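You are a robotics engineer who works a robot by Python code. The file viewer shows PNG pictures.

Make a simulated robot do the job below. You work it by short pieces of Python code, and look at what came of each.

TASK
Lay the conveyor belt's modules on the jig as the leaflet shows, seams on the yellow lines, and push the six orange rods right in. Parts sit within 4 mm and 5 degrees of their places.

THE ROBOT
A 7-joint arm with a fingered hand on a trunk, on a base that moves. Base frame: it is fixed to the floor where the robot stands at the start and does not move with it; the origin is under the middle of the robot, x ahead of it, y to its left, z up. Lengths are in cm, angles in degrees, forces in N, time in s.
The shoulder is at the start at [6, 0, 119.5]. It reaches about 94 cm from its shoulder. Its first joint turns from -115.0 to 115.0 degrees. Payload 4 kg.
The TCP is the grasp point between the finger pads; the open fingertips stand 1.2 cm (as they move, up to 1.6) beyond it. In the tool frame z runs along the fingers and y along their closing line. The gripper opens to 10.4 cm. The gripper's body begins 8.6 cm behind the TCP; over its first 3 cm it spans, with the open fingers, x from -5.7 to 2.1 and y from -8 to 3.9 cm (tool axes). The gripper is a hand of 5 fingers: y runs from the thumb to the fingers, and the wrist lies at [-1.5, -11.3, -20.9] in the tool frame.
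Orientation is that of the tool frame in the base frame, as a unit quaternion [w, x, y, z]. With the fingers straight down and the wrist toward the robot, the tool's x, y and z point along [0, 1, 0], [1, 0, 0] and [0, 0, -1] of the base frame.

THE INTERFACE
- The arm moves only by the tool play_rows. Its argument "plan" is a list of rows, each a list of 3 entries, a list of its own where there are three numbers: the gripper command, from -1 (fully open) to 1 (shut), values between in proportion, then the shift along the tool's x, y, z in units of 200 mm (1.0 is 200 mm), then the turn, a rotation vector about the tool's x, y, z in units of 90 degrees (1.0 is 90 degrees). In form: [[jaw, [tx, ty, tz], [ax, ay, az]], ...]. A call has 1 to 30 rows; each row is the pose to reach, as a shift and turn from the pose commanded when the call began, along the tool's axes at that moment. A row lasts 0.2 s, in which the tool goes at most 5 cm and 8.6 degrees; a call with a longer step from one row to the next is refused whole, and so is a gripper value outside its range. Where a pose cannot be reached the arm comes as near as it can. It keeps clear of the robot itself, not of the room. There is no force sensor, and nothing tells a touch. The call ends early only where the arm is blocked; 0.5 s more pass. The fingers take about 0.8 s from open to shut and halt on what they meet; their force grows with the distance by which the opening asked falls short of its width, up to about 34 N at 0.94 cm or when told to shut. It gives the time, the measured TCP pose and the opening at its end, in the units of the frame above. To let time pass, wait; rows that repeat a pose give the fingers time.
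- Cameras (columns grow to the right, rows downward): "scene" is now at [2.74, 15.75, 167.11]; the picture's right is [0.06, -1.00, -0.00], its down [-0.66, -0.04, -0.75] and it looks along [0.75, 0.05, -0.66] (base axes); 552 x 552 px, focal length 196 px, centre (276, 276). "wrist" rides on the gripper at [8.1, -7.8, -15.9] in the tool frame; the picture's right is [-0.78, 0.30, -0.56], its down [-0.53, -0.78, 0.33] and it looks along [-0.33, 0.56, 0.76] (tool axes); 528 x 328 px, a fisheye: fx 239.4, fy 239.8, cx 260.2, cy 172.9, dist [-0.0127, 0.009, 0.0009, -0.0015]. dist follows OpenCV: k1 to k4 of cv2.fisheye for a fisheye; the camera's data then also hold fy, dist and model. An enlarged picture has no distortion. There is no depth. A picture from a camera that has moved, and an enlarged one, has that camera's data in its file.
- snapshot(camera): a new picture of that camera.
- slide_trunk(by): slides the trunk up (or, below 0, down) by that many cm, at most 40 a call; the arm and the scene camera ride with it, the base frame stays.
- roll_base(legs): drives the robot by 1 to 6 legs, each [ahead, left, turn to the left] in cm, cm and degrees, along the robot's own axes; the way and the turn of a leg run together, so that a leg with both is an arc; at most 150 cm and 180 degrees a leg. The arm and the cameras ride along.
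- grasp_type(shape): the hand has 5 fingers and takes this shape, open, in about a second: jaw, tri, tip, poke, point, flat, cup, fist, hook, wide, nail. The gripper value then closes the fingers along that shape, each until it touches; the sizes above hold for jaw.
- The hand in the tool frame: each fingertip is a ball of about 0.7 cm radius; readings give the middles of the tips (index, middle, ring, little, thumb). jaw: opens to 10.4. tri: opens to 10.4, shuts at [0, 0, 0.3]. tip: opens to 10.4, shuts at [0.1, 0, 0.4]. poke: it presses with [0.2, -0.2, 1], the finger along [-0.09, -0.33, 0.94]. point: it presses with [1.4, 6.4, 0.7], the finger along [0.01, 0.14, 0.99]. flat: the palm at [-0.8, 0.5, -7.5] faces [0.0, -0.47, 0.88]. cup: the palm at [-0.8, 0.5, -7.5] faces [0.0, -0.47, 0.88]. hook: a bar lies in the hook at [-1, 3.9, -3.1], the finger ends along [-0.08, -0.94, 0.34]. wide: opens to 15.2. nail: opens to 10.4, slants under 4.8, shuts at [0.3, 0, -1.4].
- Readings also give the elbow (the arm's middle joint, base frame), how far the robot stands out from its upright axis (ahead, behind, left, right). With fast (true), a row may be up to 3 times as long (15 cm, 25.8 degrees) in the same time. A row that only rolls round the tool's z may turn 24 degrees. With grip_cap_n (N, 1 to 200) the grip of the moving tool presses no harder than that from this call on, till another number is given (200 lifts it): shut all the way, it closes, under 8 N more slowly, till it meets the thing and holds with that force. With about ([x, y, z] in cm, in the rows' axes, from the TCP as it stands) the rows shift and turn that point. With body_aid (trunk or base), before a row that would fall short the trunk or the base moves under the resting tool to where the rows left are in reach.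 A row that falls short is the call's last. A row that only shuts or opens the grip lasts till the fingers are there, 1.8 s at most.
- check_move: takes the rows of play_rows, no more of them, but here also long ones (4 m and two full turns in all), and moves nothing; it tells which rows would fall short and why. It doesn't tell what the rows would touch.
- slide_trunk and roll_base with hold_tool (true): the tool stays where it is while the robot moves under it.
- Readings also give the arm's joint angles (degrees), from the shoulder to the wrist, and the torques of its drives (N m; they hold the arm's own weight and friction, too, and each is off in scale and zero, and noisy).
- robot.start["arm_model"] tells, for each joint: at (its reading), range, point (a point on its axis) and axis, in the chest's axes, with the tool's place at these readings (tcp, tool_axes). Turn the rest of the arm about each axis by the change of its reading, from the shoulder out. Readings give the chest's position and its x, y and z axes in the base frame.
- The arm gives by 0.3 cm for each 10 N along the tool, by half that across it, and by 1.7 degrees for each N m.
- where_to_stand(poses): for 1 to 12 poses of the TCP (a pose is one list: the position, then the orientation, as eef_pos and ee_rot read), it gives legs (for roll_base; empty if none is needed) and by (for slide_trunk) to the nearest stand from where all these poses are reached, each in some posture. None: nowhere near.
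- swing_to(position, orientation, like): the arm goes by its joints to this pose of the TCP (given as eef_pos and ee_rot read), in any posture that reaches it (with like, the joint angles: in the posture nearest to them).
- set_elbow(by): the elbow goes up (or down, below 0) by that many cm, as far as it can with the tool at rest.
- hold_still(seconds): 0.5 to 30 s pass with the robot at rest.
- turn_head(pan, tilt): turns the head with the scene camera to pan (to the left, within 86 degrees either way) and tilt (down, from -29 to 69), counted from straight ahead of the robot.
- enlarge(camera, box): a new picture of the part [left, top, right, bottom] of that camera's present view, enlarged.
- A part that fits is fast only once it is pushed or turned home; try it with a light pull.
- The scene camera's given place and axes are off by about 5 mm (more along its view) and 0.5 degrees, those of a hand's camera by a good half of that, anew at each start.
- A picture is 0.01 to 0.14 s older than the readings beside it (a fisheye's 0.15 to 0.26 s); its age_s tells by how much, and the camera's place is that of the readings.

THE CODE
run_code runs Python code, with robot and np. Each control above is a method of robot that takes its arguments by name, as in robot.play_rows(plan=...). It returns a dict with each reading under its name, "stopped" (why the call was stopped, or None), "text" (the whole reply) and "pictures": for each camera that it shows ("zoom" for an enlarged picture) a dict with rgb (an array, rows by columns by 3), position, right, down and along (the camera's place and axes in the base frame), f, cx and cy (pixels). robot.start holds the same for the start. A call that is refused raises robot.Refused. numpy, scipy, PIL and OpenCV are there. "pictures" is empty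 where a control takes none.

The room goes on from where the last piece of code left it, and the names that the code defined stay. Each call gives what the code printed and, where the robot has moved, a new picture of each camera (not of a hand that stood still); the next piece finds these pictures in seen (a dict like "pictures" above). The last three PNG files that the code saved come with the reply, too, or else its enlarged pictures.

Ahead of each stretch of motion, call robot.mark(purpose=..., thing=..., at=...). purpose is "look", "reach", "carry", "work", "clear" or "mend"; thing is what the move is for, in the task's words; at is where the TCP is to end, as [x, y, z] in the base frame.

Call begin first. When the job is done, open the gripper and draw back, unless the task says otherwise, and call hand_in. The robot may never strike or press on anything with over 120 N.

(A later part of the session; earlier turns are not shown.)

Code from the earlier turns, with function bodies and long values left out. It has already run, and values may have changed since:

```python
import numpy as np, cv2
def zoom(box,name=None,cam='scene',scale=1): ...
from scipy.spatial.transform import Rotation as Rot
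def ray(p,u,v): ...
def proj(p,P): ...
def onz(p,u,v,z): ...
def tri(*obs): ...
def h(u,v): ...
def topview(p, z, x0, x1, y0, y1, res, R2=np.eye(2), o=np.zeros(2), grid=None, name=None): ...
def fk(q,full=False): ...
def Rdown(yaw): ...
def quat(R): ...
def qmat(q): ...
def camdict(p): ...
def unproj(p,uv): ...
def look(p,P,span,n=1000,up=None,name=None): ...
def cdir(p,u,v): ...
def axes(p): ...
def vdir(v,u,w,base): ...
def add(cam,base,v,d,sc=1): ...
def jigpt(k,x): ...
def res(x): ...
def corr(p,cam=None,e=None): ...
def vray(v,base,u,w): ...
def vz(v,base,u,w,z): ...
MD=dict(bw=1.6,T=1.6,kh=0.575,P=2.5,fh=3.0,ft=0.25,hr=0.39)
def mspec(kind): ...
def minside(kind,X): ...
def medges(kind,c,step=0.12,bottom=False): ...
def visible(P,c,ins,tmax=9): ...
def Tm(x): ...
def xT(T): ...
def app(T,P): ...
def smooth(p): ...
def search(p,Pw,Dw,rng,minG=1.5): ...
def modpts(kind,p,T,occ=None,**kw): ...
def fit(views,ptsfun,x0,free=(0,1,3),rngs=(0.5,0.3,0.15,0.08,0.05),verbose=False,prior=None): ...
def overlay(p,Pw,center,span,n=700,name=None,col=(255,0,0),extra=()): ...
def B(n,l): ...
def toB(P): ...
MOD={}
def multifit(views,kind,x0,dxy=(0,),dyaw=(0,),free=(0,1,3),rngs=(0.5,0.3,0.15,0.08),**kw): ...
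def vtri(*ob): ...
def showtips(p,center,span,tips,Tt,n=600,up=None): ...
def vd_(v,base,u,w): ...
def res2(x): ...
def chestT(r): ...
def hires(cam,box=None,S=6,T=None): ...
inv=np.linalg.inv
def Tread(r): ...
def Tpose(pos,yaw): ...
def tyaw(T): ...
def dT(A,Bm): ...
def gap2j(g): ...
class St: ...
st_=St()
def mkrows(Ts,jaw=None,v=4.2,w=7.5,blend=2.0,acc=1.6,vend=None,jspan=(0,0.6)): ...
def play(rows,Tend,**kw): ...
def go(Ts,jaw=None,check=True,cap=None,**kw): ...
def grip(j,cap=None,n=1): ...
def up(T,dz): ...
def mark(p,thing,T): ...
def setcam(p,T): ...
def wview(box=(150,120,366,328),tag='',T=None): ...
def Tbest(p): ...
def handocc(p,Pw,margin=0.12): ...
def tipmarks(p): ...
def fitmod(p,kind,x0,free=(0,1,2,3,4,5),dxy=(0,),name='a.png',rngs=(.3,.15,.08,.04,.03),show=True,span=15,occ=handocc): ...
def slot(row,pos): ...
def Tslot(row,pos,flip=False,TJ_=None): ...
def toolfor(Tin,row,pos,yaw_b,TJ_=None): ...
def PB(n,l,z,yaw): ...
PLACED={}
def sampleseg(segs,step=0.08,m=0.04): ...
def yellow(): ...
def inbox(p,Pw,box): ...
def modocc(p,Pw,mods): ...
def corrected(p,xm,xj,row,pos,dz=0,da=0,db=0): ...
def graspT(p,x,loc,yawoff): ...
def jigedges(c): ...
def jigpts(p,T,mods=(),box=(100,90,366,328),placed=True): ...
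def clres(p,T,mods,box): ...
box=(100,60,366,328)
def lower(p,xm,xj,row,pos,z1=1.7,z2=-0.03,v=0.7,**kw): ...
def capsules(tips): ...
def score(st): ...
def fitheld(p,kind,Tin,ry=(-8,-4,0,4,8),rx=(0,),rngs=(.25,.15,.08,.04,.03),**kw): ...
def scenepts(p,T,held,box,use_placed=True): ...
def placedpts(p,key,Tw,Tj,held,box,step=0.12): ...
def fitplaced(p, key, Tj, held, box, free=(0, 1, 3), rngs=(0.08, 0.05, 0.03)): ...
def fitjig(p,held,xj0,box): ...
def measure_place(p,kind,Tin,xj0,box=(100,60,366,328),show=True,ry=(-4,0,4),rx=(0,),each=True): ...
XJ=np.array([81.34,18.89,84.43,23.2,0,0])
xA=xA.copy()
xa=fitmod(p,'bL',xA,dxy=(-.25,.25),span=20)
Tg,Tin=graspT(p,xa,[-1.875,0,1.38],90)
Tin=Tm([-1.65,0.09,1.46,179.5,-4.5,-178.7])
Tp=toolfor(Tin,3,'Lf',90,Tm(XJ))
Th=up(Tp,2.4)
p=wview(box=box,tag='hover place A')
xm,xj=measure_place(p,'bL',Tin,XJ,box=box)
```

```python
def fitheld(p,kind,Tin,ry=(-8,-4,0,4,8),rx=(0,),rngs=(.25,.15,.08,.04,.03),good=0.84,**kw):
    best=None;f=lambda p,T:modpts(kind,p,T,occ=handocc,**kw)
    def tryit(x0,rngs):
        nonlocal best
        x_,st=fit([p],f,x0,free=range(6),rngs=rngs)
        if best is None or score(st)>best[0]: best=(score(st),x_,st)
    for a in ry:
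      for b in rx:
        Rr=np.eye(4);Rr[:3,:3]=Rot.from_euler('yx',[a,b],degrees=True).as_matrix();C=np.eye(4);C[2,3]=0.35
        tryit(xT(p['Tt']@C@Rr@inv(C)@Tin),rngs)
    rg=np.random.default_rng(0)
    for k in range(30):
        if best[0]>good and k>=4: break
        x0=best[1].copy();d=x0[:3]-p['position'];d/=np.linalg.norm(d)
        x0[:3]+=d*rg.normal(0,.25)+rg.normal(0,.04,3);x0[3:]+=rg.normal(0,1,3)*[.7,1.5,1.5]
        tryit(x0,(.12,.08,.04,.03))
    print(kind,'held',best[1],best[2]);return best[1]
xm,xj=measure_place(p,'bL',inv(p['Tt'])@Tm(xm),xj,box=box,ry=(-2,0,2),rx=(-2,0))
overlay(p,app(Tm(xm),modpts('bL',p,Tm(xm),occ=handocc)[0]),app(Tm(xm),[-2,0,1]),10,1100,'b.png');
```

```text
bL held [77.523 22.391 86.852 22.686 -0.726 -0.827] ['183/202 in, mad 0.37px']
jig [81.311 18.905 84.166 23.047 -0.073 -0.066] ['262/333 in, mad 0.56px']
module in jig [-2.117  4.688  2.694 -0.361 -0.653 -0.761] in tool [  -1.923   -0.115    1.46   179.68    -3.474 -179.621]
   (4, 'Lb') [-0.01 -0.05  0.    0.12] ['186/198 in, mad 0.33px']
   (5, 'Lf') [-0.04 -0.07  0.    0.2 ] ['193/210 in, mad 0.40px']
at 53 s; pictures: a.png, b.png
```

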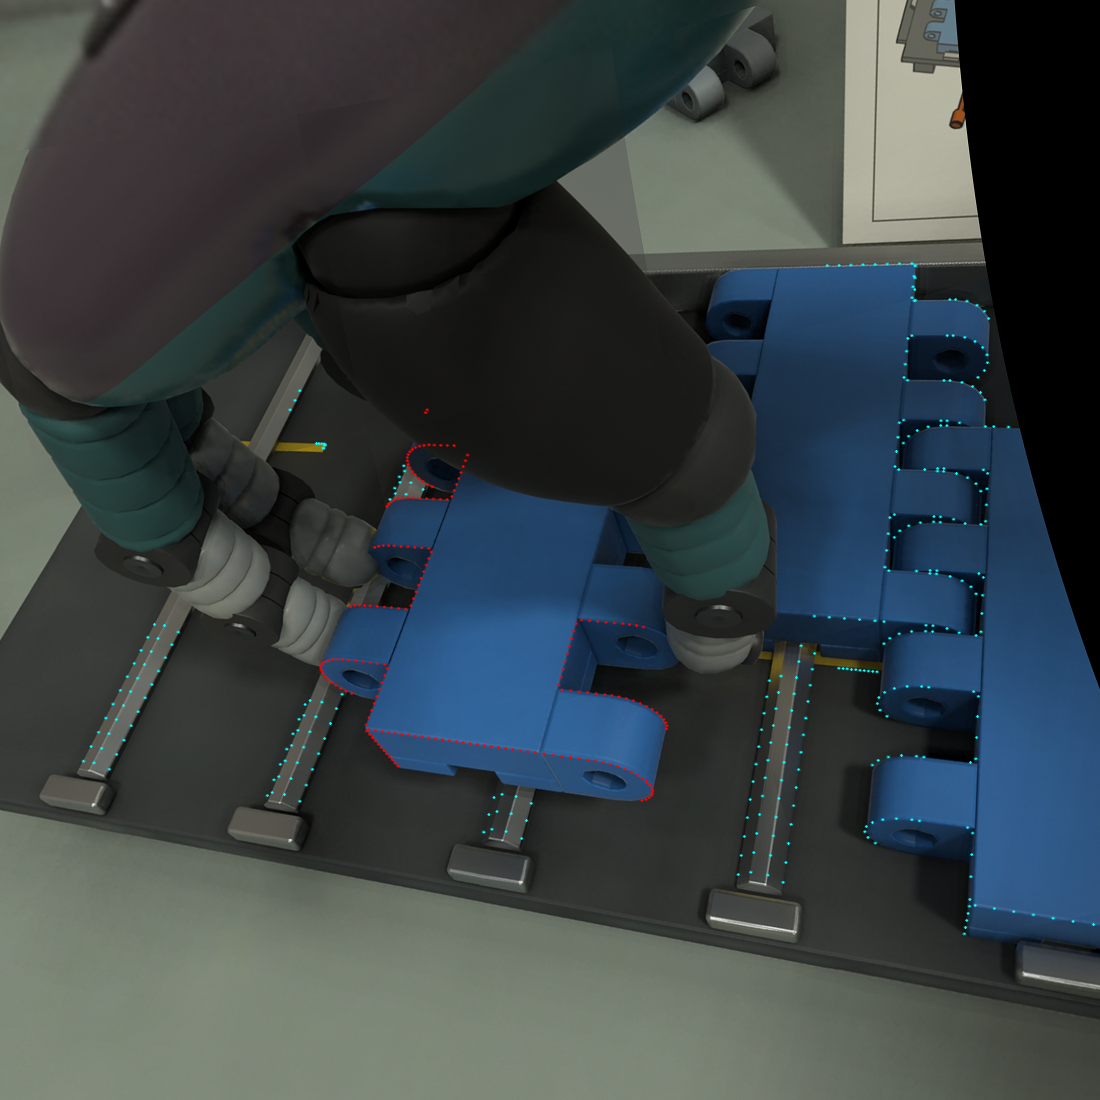

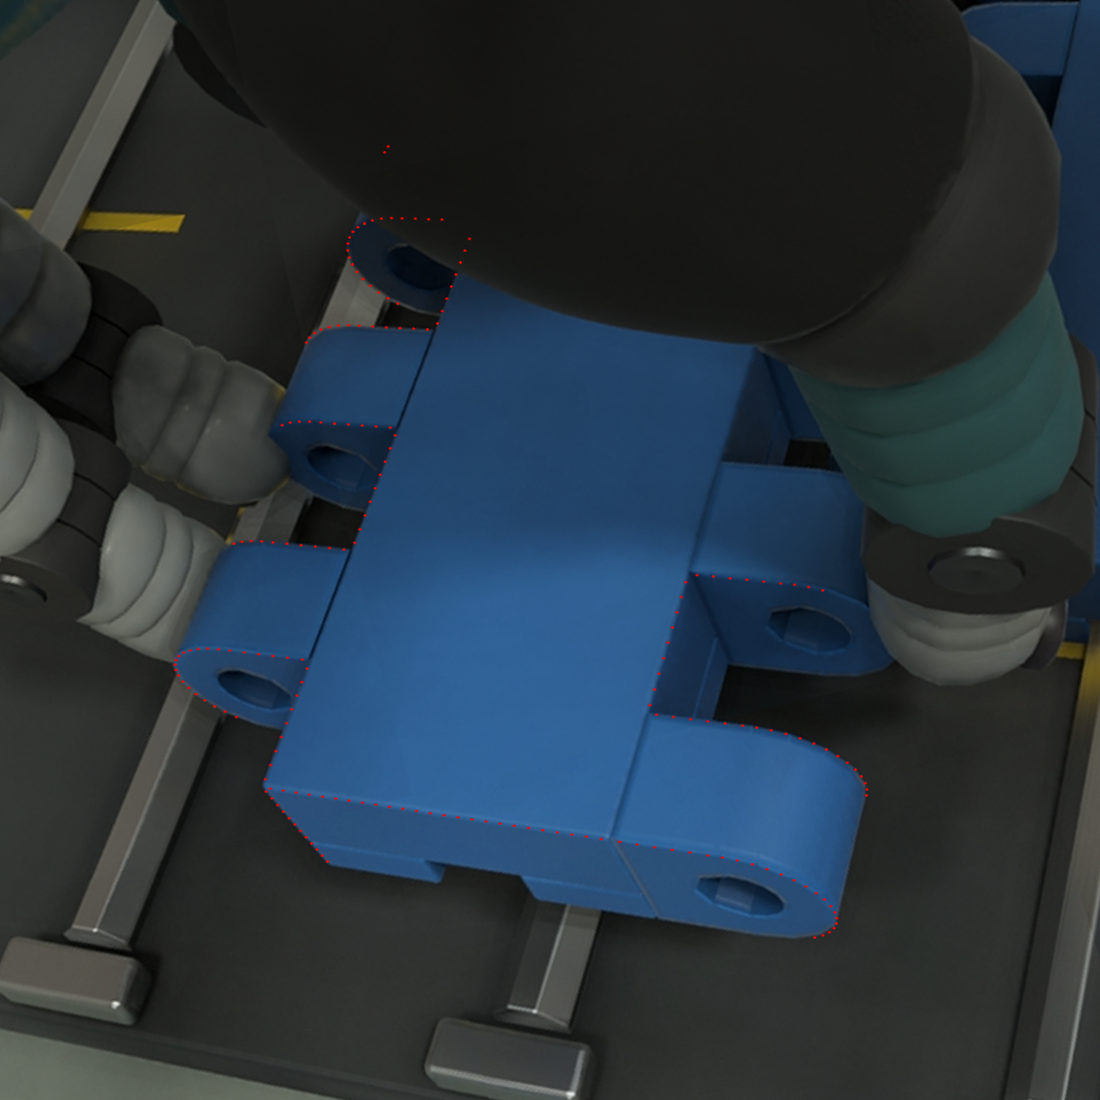

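```python
import inspect
_old_medges=medges
def medges(kind,c,step=0.12,bottom=False):
    P,D=_old_medges(kind,c,step,bottom)
    # put the knuckles' silhouettes on the surface, so that they pass the visibility test
    rr_=np.hypot(abs(P[:,1])-MD['P'],P[:,2]-0.8);m=(abs(rr_-0.792)<1e-4)&(abs(D[:,0])>.99)
    cen=np.stack([P[m,0],np.sign(P[m,1])*MD['P'],np.full(m.sum(),0.8)],1);P[m]=cen+(P[m]-cen)*0.7985/0.792
    return P,D
xm_=fitheld(p,'bL',inv(p['Tt'])@Tm(xm),ry=(0,),rngs=(.06,.04,.03));print(xT(inv(Tm(xj))@Tm(xm_)))
xm=xm_
Tin=lower(p,xm,xj,3,'Lf',z1=1.85,z2=0.0,da=-0.01,db=-0.02)
p=wview(box=box,tag='down A')
xm,xj=measure_place(p,'bL',Tin,xj,box=box,ry=(-2,0,2))
```

```text
bL held [77.525 22.399 86.844 22.694 -0.741 -0.78 ] ['198/219 in, mad 0.37px']
[-2.113  4.694  2.687 -0.354 -0.668 -0.714]
corr [-0.434  0.084 -2.665  0.39   0.895  0.361]
rows 5 t 54.5 stopped None read-cmd [ 0.12  0.05  0.34 -0.01  0.09  0.  ] gap 5.98 q [16.2, 78.9, 57.8, 96.4, -64.7, 21.8, -29.5]
bL held [77.001 22.56  84.319 23.432 -0.197 -0.045] ['199/220 in, mad 0.32px']
jig [81.201 18.883 84.326 23.116  0.375 -0.129] ['194/255 in, mad 0.69px']
module in jig [-2.419  5.03  -0.012  0.315 -0.573  0.082] in tool [  -1.926   -0.103    1.473  179.644   -3.552 -179.489]
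   (4, 'Lb') [-0.01 -0.03  0.    0.16] ['142/158 in, mad 0.45px']
   (5, 'Lf') [-0.04 -0.05  0.    0.16] ['174/191 in, mad 0.44px']
at 54 s; pictures: scene, wrist, a.png
```

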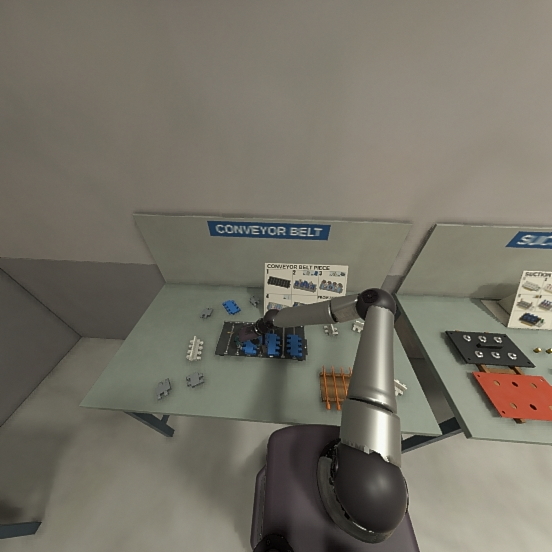

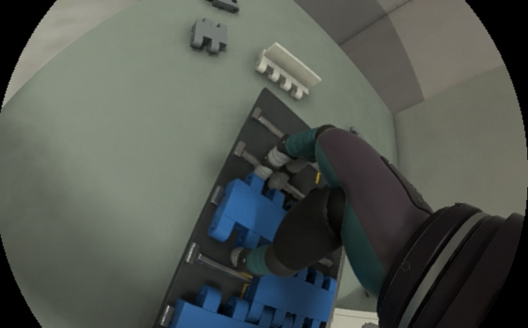

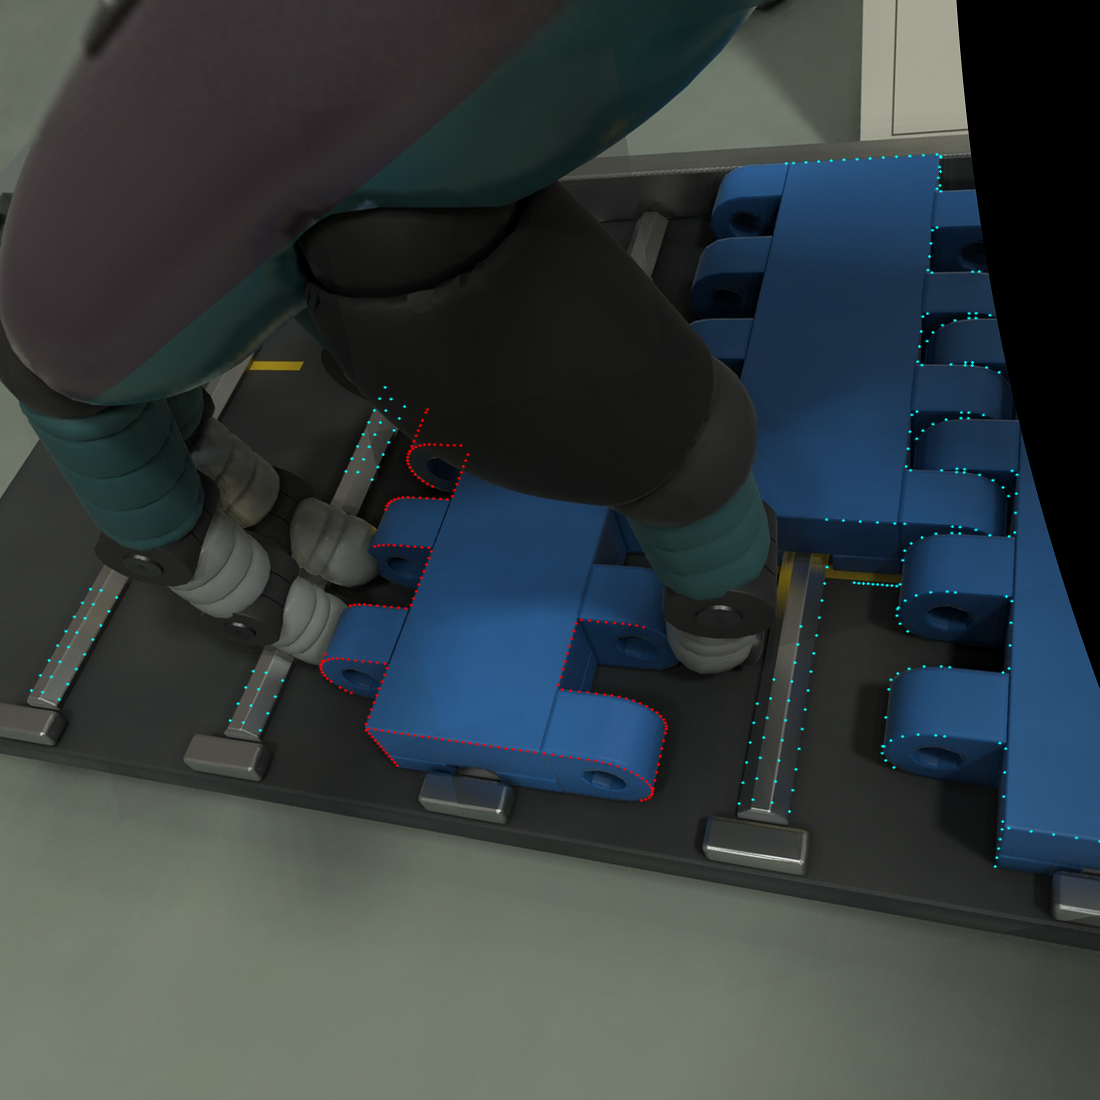

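```python
PLACED[(3,'Lf')]=('bL',Tm([-2.46,5.0,0,0.2]));PLACED[(5,'Lf')]=('bL',Tm([-2.54,-5.05,0,0.15]))
mark('clear','long blue module',up(st_.T,4))
grip(gap2j(7.15))
kind,xG=MOD['G'];xG=xG.copy();xG[2]=79.95;xG[:2]+=B(-0.2,-0.05)
Tg=Tpose(app(Tm(xG),[0,0,3.65]),xG[3]-90);Th=up(Tg,3.5)
mark('reach','long white module',Tg)
go([up(st_.T,5),PB(80,-22,93,65),PB(90,-60,93,-18),up(Th,3),Th],jaw=gap2j(3.6),blend=3,jspan=(0.2,0.6))
p=wview(box=(130,120,346,328),tag='hover G')
xg=fitmod(p,'wL',xG,dxy=(-.25,0,.25),span=20)
print('in tool',xT(inv(p['Tt'])@Tm(xg)),p['tips'])
```

```text
rows 1 t 55.9 stopped None read-cmd [ 0.02 -0.09  0.23 -0.01  0.09  0.  ] gap 7.2 q [16.1, 78.9, 57.8, 96.3, -64.7, 21.8, -29.5]
tips [[0.8, 3.96, 0.34], [-0.98, 3.99, 0.39], [-2.48, -0.54, -6.47], [-3.68, -0.49, -6.99], [0.02, -4.38, 0.38]]
rows 21 t 61.4 stopped None read-cmd [-0.02 -0.11  0.08 -0.08 -0.08  0.11] gap 3.83 q [26.4, 60.3, -0.1, 83.3, -21.4, -0.7, 21.1]
wL fit [112.193 -23.189  79.992  87.9    -0.033   0.269] ['500/600 in, mad 0.56px']
in tool [   0.276    0.001    7.147   -0.169    0.112 -179.649] [[ 0.95  2.48  0.38]
 [-0.91  2.51  0.36]
 [-2.48 -0.67 -5.46]
 [-3.64 -0.8  -6.09]
 [ 0.   -2.54  0.24]]
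at 61 s; pictures: scene, wrist, a.png
```

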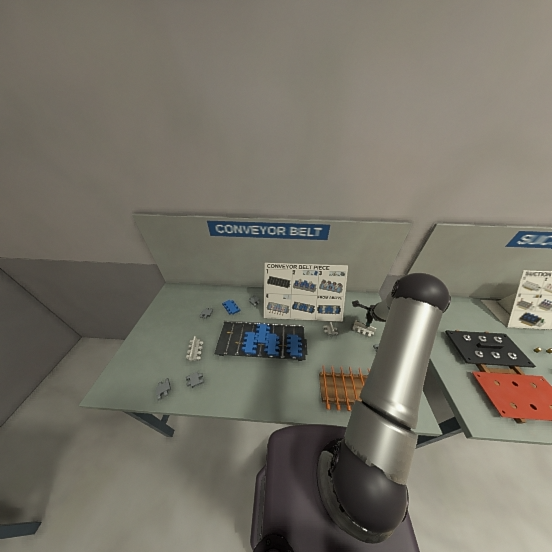

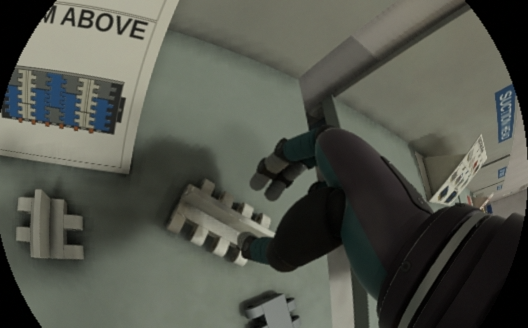

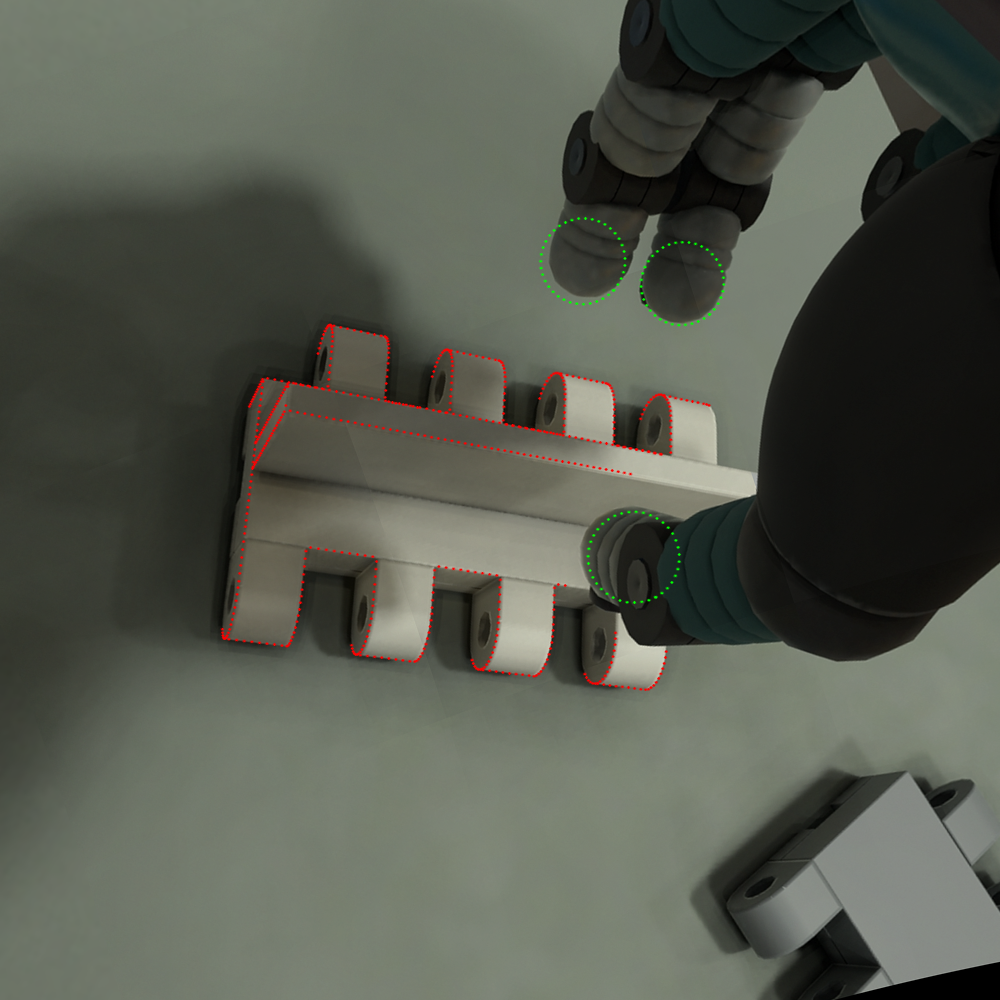

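```python
Tg,Tin=graspT(p,xg,[0,0,3.6],-90);print(dT(st_.T,Tg))
go(Tg,v=2.0,jaw=gap2j(2.4),jspan=(0,1))
r=grip(1,cap=14)
Tp=toolfor(Tin,6,'Lb',90,Tm(XJ));Th=up(Tp,2.4)
mark('carry','long white module',Tp)
c0=toB(st_.T[:3,3])
r=go([up(st_.T,6),PB(88,-58,94,0),PB(84.7,-31,94.5,80),up(Th,2.5),Th],blend=3)
p=wview(box=box,tag='hover place G')
xm,xj=measure_place(p,'wL',Tin,XJ,box=box,ry=(-2,2),rx=(-4,0,4));print(p['tips'])
```

```text
[ 0.021  0.266 -3.548  0.     0.     0.226]
rows 3 t 62.5 stopped None read-cmd [ 0.11 -0.05  0.02 -0.08 -0.08 -0.11] gap 2.73 q [24.6, 65.1, -2.2, 81.2, -20.2, -3.6, 21.7]
rows 1 t 64.4 stopped None read-cmd [ 0.09 -0.03 -0.   -0.08 -0.08 -0.11] gap 0.21 q [24.6, 65.2, -2.2, 81.1, -20.2, -3.6, 21.7]
tips [[0.91, 0.74, 0.41], [-0.92, 0.71, 0.42], [-2.5, -0.64, -6.09], [-3.56, -0.82, -6.75], [-0.01, -0.86, 0.37]]
rows 20 t 68.9 stopped None read-cmd [-0.17 -0.07  0.03  0.09  0.14 -0.02] gap 0.17 q [38.5, 84.4, 71.4, 89.1, -50.9, 46.7, -58.5]
wL held [  87.523   10.603   86.874 -158.698   -1.672    1.998] ['398/426 in, mad 0.43px']
jig [81.326 18.867 84.265 23.172  0.29  -0.195] ['1048/1268 in, mad 0.40px']
module in jig [  2.432 -10.045   2.587 178.135  -1.389   1.794] in tool [  -0.016   -0.06     3.57     1.884    1.579 -177.87 ]
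   (4, 'Lb') [-0.03 -0.08  0.    0.08] ['224/234 in, mad 0.51px']
   (7, 'Lf') [ 0.03 -0.05  0.    0.06] ['421/440 in, mad 0.46px']
   (5, 'Lf') [-0.09 -0.06  0.    0.03] ['346/360 in, mad 0.52px']
   (3, 'Lf') [-0.04 -0.01  0.    0.21] ['415/445 in, mad 0.48px']
[[ 0.81  0.83  0.41]
 [-0.94  0.72  0.37]
 [-2.46 -0.37 -6.53]
 [-3.64 -0.55 -7.08]
 [ 0.02 -0.77  0.28]]
at 69 s; pictures: scene, wrist, a.png
```

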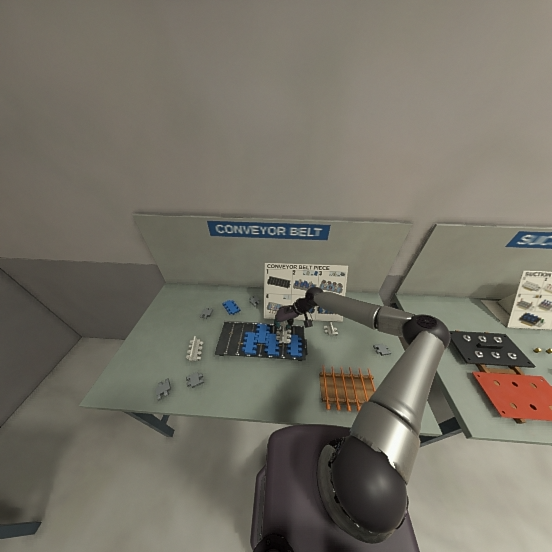

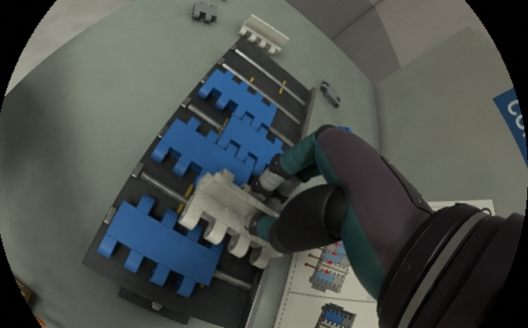

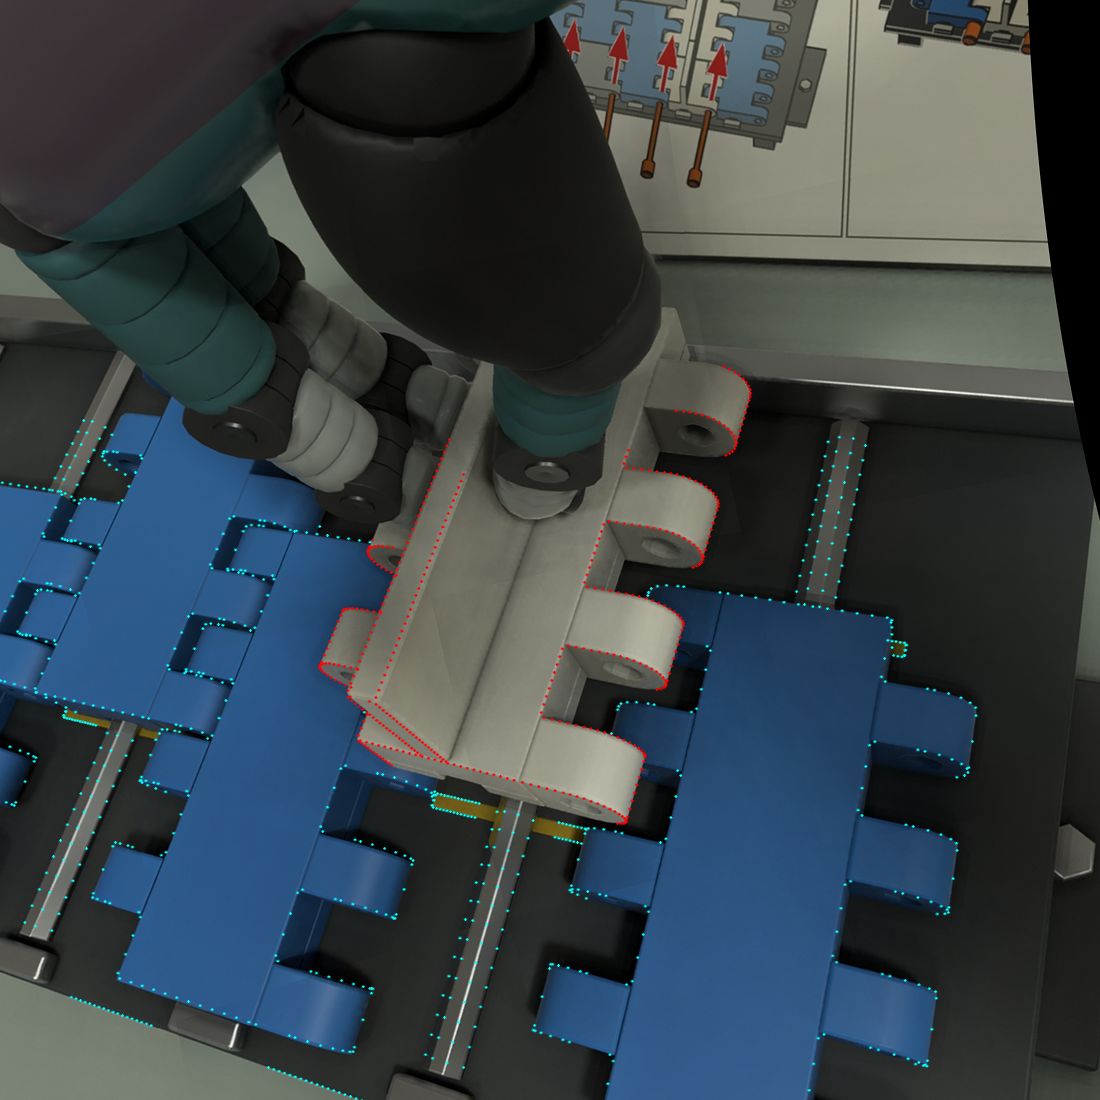

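```python
def updateplaced(p,xj,held,box,minN=150):
    for key in list(PLACED):
        x_,s_=fitplaced(p,key,Tm(xj),held,box)
        if x_ is not None and score(s_)>0.8 and int(s_[0].split('/')[0])>minN: PLACED[key]=(PLACED[key][0],Tm(x_))
updateplaced(p,xj,[('wL',Tm(xm))],box)
Tin=lower(p,xm,xj,6,'Lb',z1=1.85,z2=0.0,da=-0.03,db=-0.04,v=0.6)
p=wview(box=box,tag='down G')
xm,xj=measure_place(p,'wL',Tin,xj,box=box,ry=(-2,0,2))
```

```text
corr [-0.006 -0.136 -2.589  2.188 -0.594  1.845]
rows 6 t 70.5 stopped None read-cmd [ 0.03  0.01  0.2  -0.01  0.22  0.03] gap 0.17 q [39.1, 88.0, 70.5, 88.3, -51.7, 45.3, -63.2]
wL held [  87.648   10.671   84.377 -156.571   -0.19    -0.265] ['347/424 in, mad 0.49px']
jig [81.39  18.986 84.213 23.22   0.226  0.053] ['1146/1202 in, mad 0.41px']
module in jig [   2.472  -10.108    0.184 -179.791    0.035   -0.211] in tool [  -0.03    -0.034    3.566    1.667    1.368 -178.39 ]
   (4, 'Lb') [-0.03 -0.09  0.    0.07] ['210/218 in, mad 0.37px']
   (7, 'Lf') [ 0.03 -0.05  0.    0.01] ['415/459 in, mad 0.52px']
   (5, 'Lf') [-0.09 -0.07  0.    0.09] ['348/373 in, mad 0.59px']
   (3, 'Lf') [-0.04 -0.02  0.    0.24] ['393/424 in, mad 0.36px']
at 70 s; pictures: scene, wrist, a.png
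```

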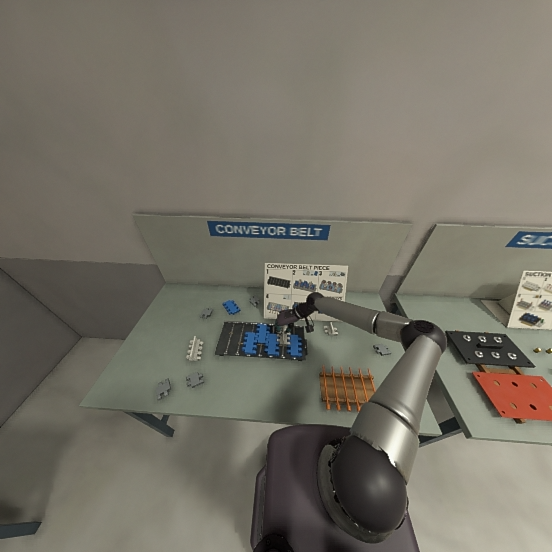

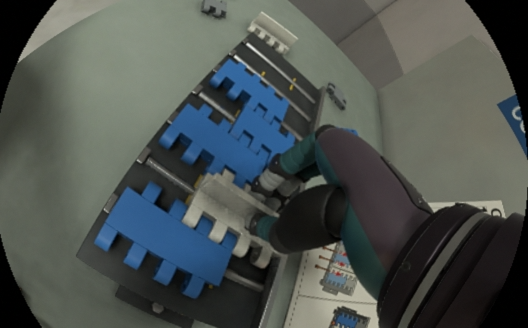

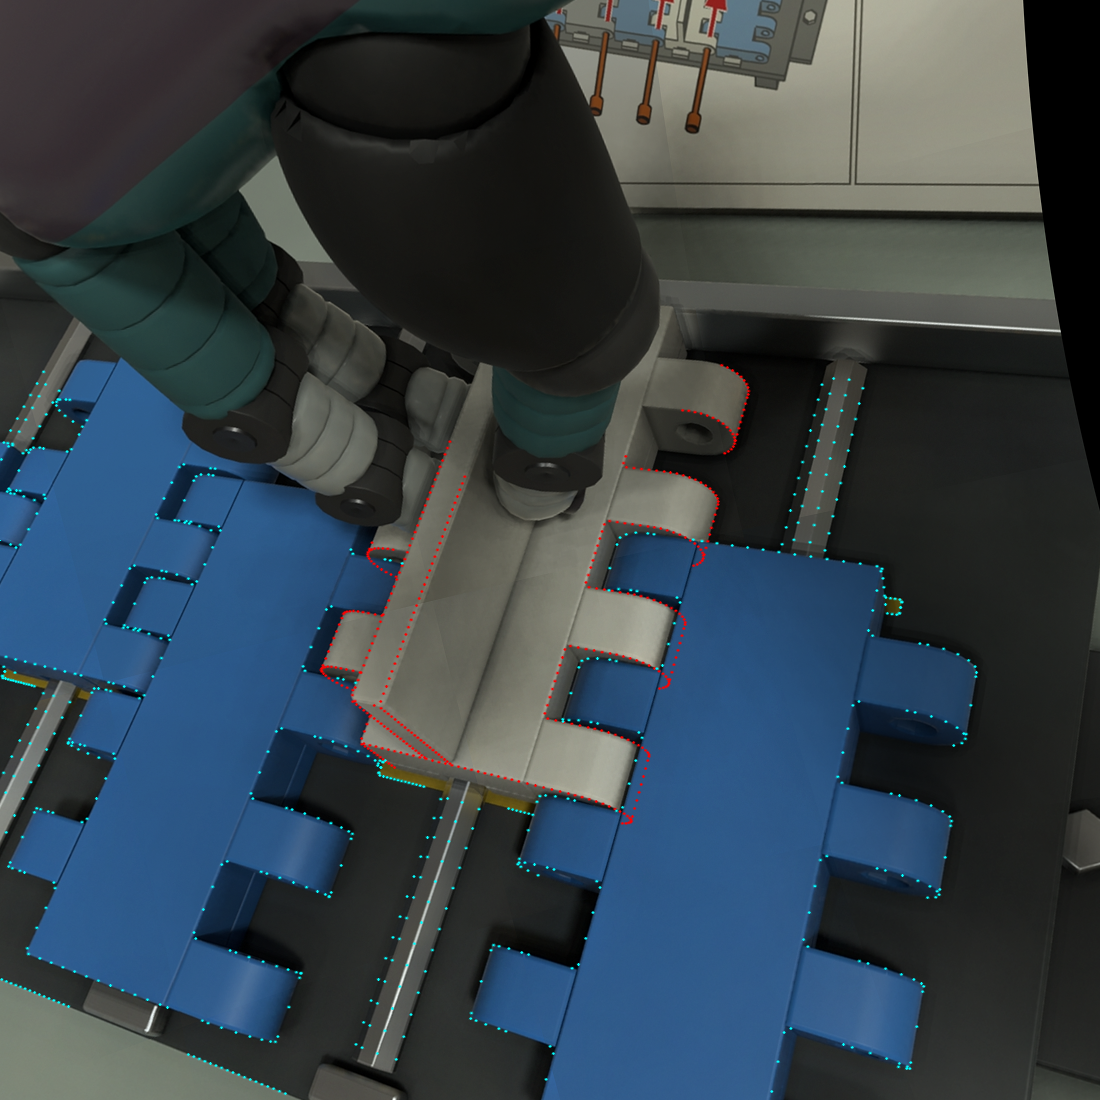

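```python
T2=corrected(p,xm,xj,6,'Lb',dz=-0.05,da=-0.03,db=-0.01);print(dT(st_.T,T2))
go(T2,v=0.3,vend=0.3)
p=wview(box=(130,100,346,328),tag='down G2')
xm,xj=measure_place(p,'wL',Tin,xj,box=(130,100,346,328),ry=(0,),show=False)
```

```text
[-0.044  0.103 -0.233 -0.208 -0.051 -0.209]
rows 1 t 70.9 stopped None read-cmd [ 0.09 -0.08  0.39  0.2   0.27  0.24] gap 0.19 q [38.9, 88.1, 70.4, 88.1, -51.7, 45.3, -63.3]
wL held [  87.644   10.718   84.269 -156.779   -0.112    0.136] ['336/423 in, mad 0.55px']
jig [81.41  18.978 84.306 23.259  0.388  0.082] ['696/729 in, mad 0.47px']
module in jig [  2.466 -10.051  -0.006 179.962   0.277   0.218] in tool [  -0.034   -0.046    3.537    1.872    1.282 -177.985]
   (4, 'Lb') [-0.03 -0.08  0.    0.06] ['207/215 in, mad 0.39px']
   (7, 'Lf') [ 0.03 -0.05  0.    0.02] ['353/375 in, mad 0.60px']
   (5, 'Lf') [-0.09 -0.06  0.    0.05] ['356/376 in, mad 0.54px']
   (3, 'Lf') [-0.05 -0.02  0.    0.26] ['106/112 in, mad 0.18px']
at 71 s; pictures: scene, wrist, 391_zoom.png, 392_zoom.png, 393_zoom.png
```

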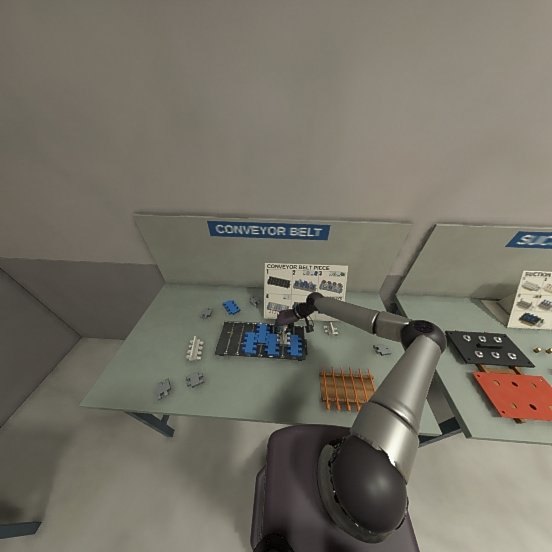

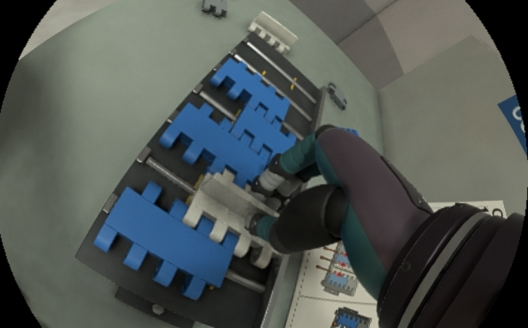

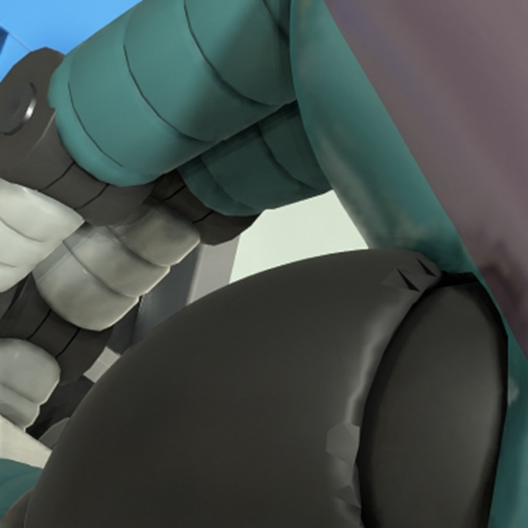

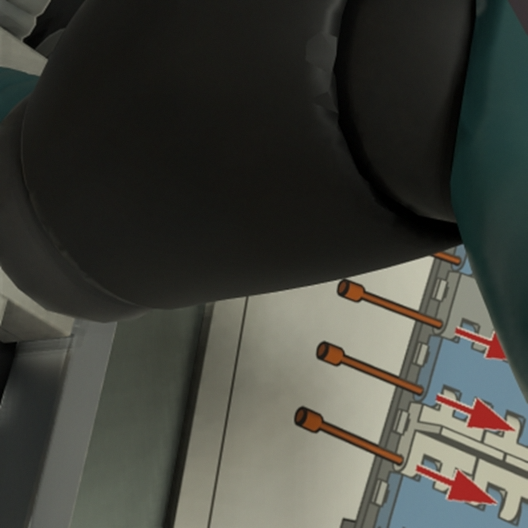

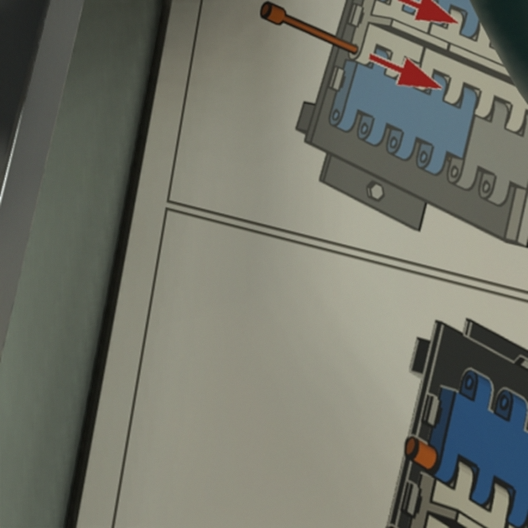

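```python
PLACED[(6,'Lb')]=('wL',Tm([2.47,-10.05,0,0.0]))
mark('clear','long white module',up(st_.T,5))
grip(gap2j(2.2))
c0=toB(st_.T[:3,3])
r=go([up(st_.T,2.5),PB(c0[0]+1,c0[1],94.5,70)],jaw=gap2j(7.7),blend=1.5,jspan=(0.3,1))
def heading(r): A=np.array(r['chest axes']);return np.degrees(np.arctan2(A[0,1]-A[1,0],A[0,0]+A[1,1]))
def roll(leg,thing,at):
    r0=st_.r;robot.mark(purpose='reach',thing=thing,at=[round(float(a),1) for a in at])
    r=robot.roll_base(legs=[[float(a) for a in leg]]);print(r['text'])
    dh=heading(r)-heading(r0);Rz=Rot.from_euler('z',dh,degrees=True).as_matrix()
    ests=[]
    for a,b in[(r0['eef_pos'],r['eef_pos']),(r0['chest position'],r['chest position']),(list(r0['robot x, y, heading'][:2])+[0],list(r['robot x, y, heading'][:2])+[0])]:
        ests.append(np.array(b)-Rz@np.array(a))
    print(np.array(ests),dh);t=np.mean(ests,0);t[2]=0
    D=np.eye(4);D[:3,:3]=Rz;D[:3,3]=t;st_.T=D@st_.T;st_.r=r;print('read-cmd',dT(st_.T,Tread(r)));return r
r=roll([0,32,0],'long blue module',np.r_[MOD['E'][1][:2],81.3])
```

```text
rows 1 t 72.5 stopped None read-cmd [ 0.04 -0.07 -0.08  0.11  0.14  0.12] gap 2.29 q [38.8, 88.3, 70.1, 88.0, -51.9, 45.0, -63.4]
tips [[0.86, 1.8, 0.44], [-0.93, 1.79, 0.46], [-2.52, -0.75, -5.69], [-3.73, -0.8, -6.35], [-0.02, -1.86, 0.28]]
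rows 6 t 74.2 stopped None read-cmd [ 0.   -0.01  0.08  0.1   0.35  0.27] gap 7.65 q [39.5, 73.1, 67.7, 96.3, -52.4, 33.4, -34.4]
t: 76.7
eef_pos: [75.39, 40.47, 94.4]
ee_rot: [-0.002, -0.034, 0.999, 0.001]
finger_gap: 7.65
shape: tri
fingertips: [[0.85, 4.46, 0.4], [-0.86, 4.51, 0.33], [-2.5, -0.7, -5.5], [-3.62, -0.88, -6.15], [0.04, -4.64, 0.33]]
joint angles: [39.5, 73.1, 67.8, 96.4, -52.4, 33.4, -34.4]
joint torques: [0.64, -18.05, 7.35, -1.84, 0.26, -0.68, 0.05]
elbow: [68.77, -1.82, 129.01]
trunk travel left (down, up): [-77.1, 21.9]
robot x, y, heading: [31.29, 5.14, 24.0]
stands out: [61.7, 27.6, 27.6, 29.7]
chest position: [31.33, 4.88, 118.99]
chest axes: [[0.9139, 0.4059, -0.0018], [-0.4059, 0.9139, -0.0003], [0.0015, 0.001, 1.0]]
head pan, tilt: [3.6, 41.5]
[[-13.01   29.034  -0.18 ]
 [-12.859  29.012  -0.11 ]
 [-12.558  29.234   0.   ]] 0.2565595636618916
read-cmd [-0.196 -0.067 -0.1    0.107  0.233  0.242]
at 77 s; pictures: scene, wrist
```

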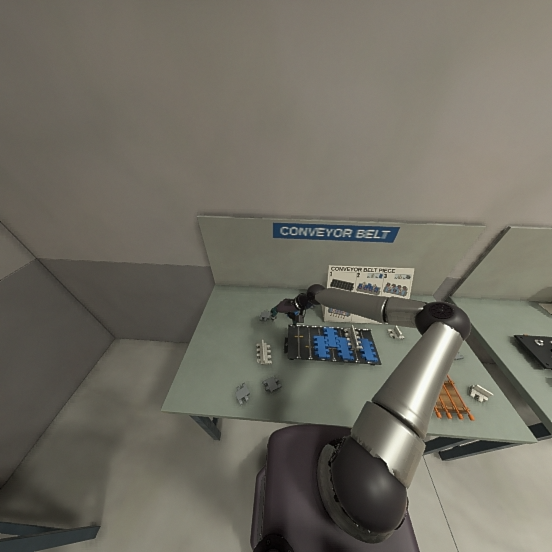

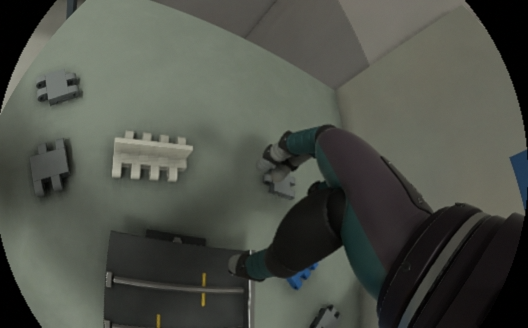

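```python
st_.T[:3,3]+=[-0.1,-0.03,0]
kind,xE=MOD['E'];xE=xE.copy();xE[2]=79.92;xE[:2]+=B(-0.3,-0.05);xE[3]-=180
Tg=Tpose(app(Tm(xE),[0.625,0,1.3]),xE[3]+90);Th=up(Tg,4.0)
mark('reach','long blue module',Tg)
go([PB(100,6,92,-35),up(Th,3),Th],blend=3)
p=wview(box=(150,140,366,328),tag='hover E')
xe=fitmod(p,'bL',xE,dxy=(-.25,.25),span=20)
print('in tool',xT(inv(p['Tt'])@Tm(xe)),p['tips'])
```

```text
rows 20 t 82.0 stopped None read-cmd [-0.09  0.16 -0.04  0.01  0.41  0.22] gap 7.65 q [-32.2, 78.7, -31.0, 53.5, -8.2, 41.2, 83.6]
bL fit [  92.985   45.491   80.037 -116.599   -0.363   -0.551] ['361/427 in, mad 0.48px']
in tool [   0.524    0.253    5.16  -179.389    0.189  179.824] [[ 0.85  4.46  0.4 ]
 [-0.86  4.51  0.33]
 [-2.5  -0.7  -5.5 ]
 [-3.62 -0.88 -6.15]
 [ 0.04 -4.64  0.33]]
at 82 s; pictures: scene, wrist, a.png
```

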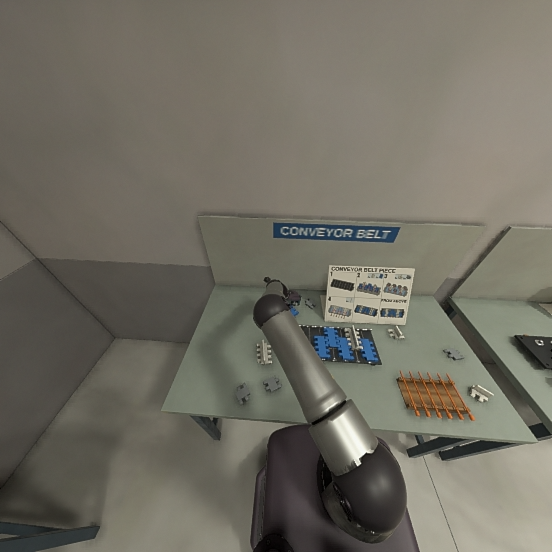

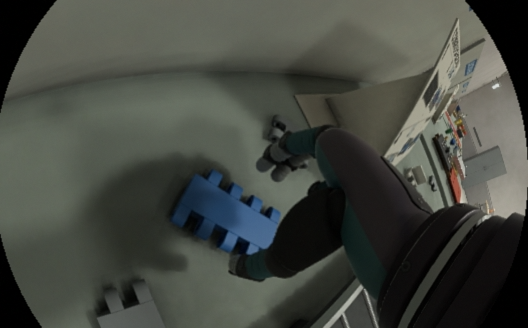

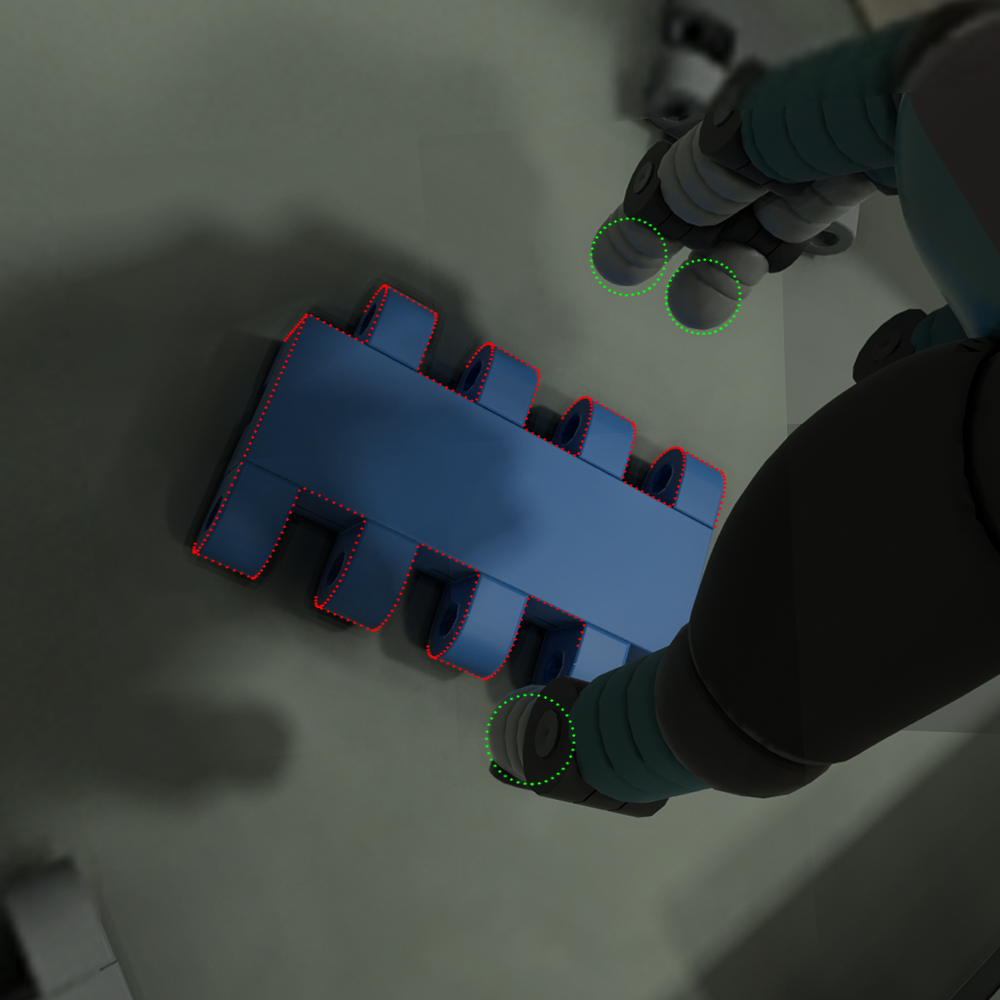

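```python
Tg,Tin=graspT(p,xe,[0.625,0,1.33],90);print(dT(st_.T,Tg))
go(Tg,v=2.0)
r=grip(1,cap=12)
Tp=toolfor(Tin,1,'Lf',-90,Tm(XJ));Th=up(Tp,2.2)
mark('carry','long blue module',Tp)
r=go([up(st_.T,9),up(Th,3),Th],blend=3)
p=wview(box=box,tag='hover place E')
xm,xj=measure_place(p,'bL',Tin,XJ,box=box);print(p['tips'])
```

```text
[ 0.14  -0.198 -3.833  0.     0.    -0.498]
rows 3 t 83.2 stopped None read-cmd [-0.25  0.16  0.08  0.05  0.57  0.21] gap 7.65 q [-31.6, 83.6, -31.2, 50.3, -7.8, 40.5, 85.7]
rows 1 t 84.9 stopped None read-cmd [-0.24  0.17  0.06  0.05  0.57  0.21] gap 5.89 q [-31.5, 83.6, -31.2, 50.2, -7.8, 40.5, 85.7]
tips [[0.91, 3.72, 0.45], [-0.92, 3.72, 0.32], [-2.44, -0.7, -6.03], [-3.59, -0.81, -6.71], [0.01, -3.85, 0.33]]
rows 11 t 87.6 stopped None read-cmd [-0.08 -0.09  0.02  0.22  0.05  0.23] gap 5.92 q [-53.1, 62.5, -38.6, 97.2, 2.2, 45.6, 115.7]
bL held [  73.224   31.662   86.464 -156.927   -1.749    0.245] ['297/351 in, mad 0.50px']
jig [81.353 18.786 84.142 23.224 -0.276  0.233] ['616/681 in, mad 0.38px']
module in jig [ -2.381  15.048   2.272 179.841  -2.024   0.478] in tool [   0.749    0.048    1.507 -179.637    1.794 -179.53 ]
   (4, 'Lb') [-0.03 -0.05  0.   -0.03] ['339/366 in, mad 0.39px']
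   (3, 'Lf') [-0.04  0.02  0.    0.14] ['261/272 in, mad 0.47px']
[[ 0.91  3.72  0.45]
 [-0.92  3.72  0.32]
 [-2.54 -0.32 -6.51]
 [-3.69 -0.5  -7.1 ]
 [ 0.01 -3.85  0.33]]
at 88 s; pictures: scene, wrist, a.png
```

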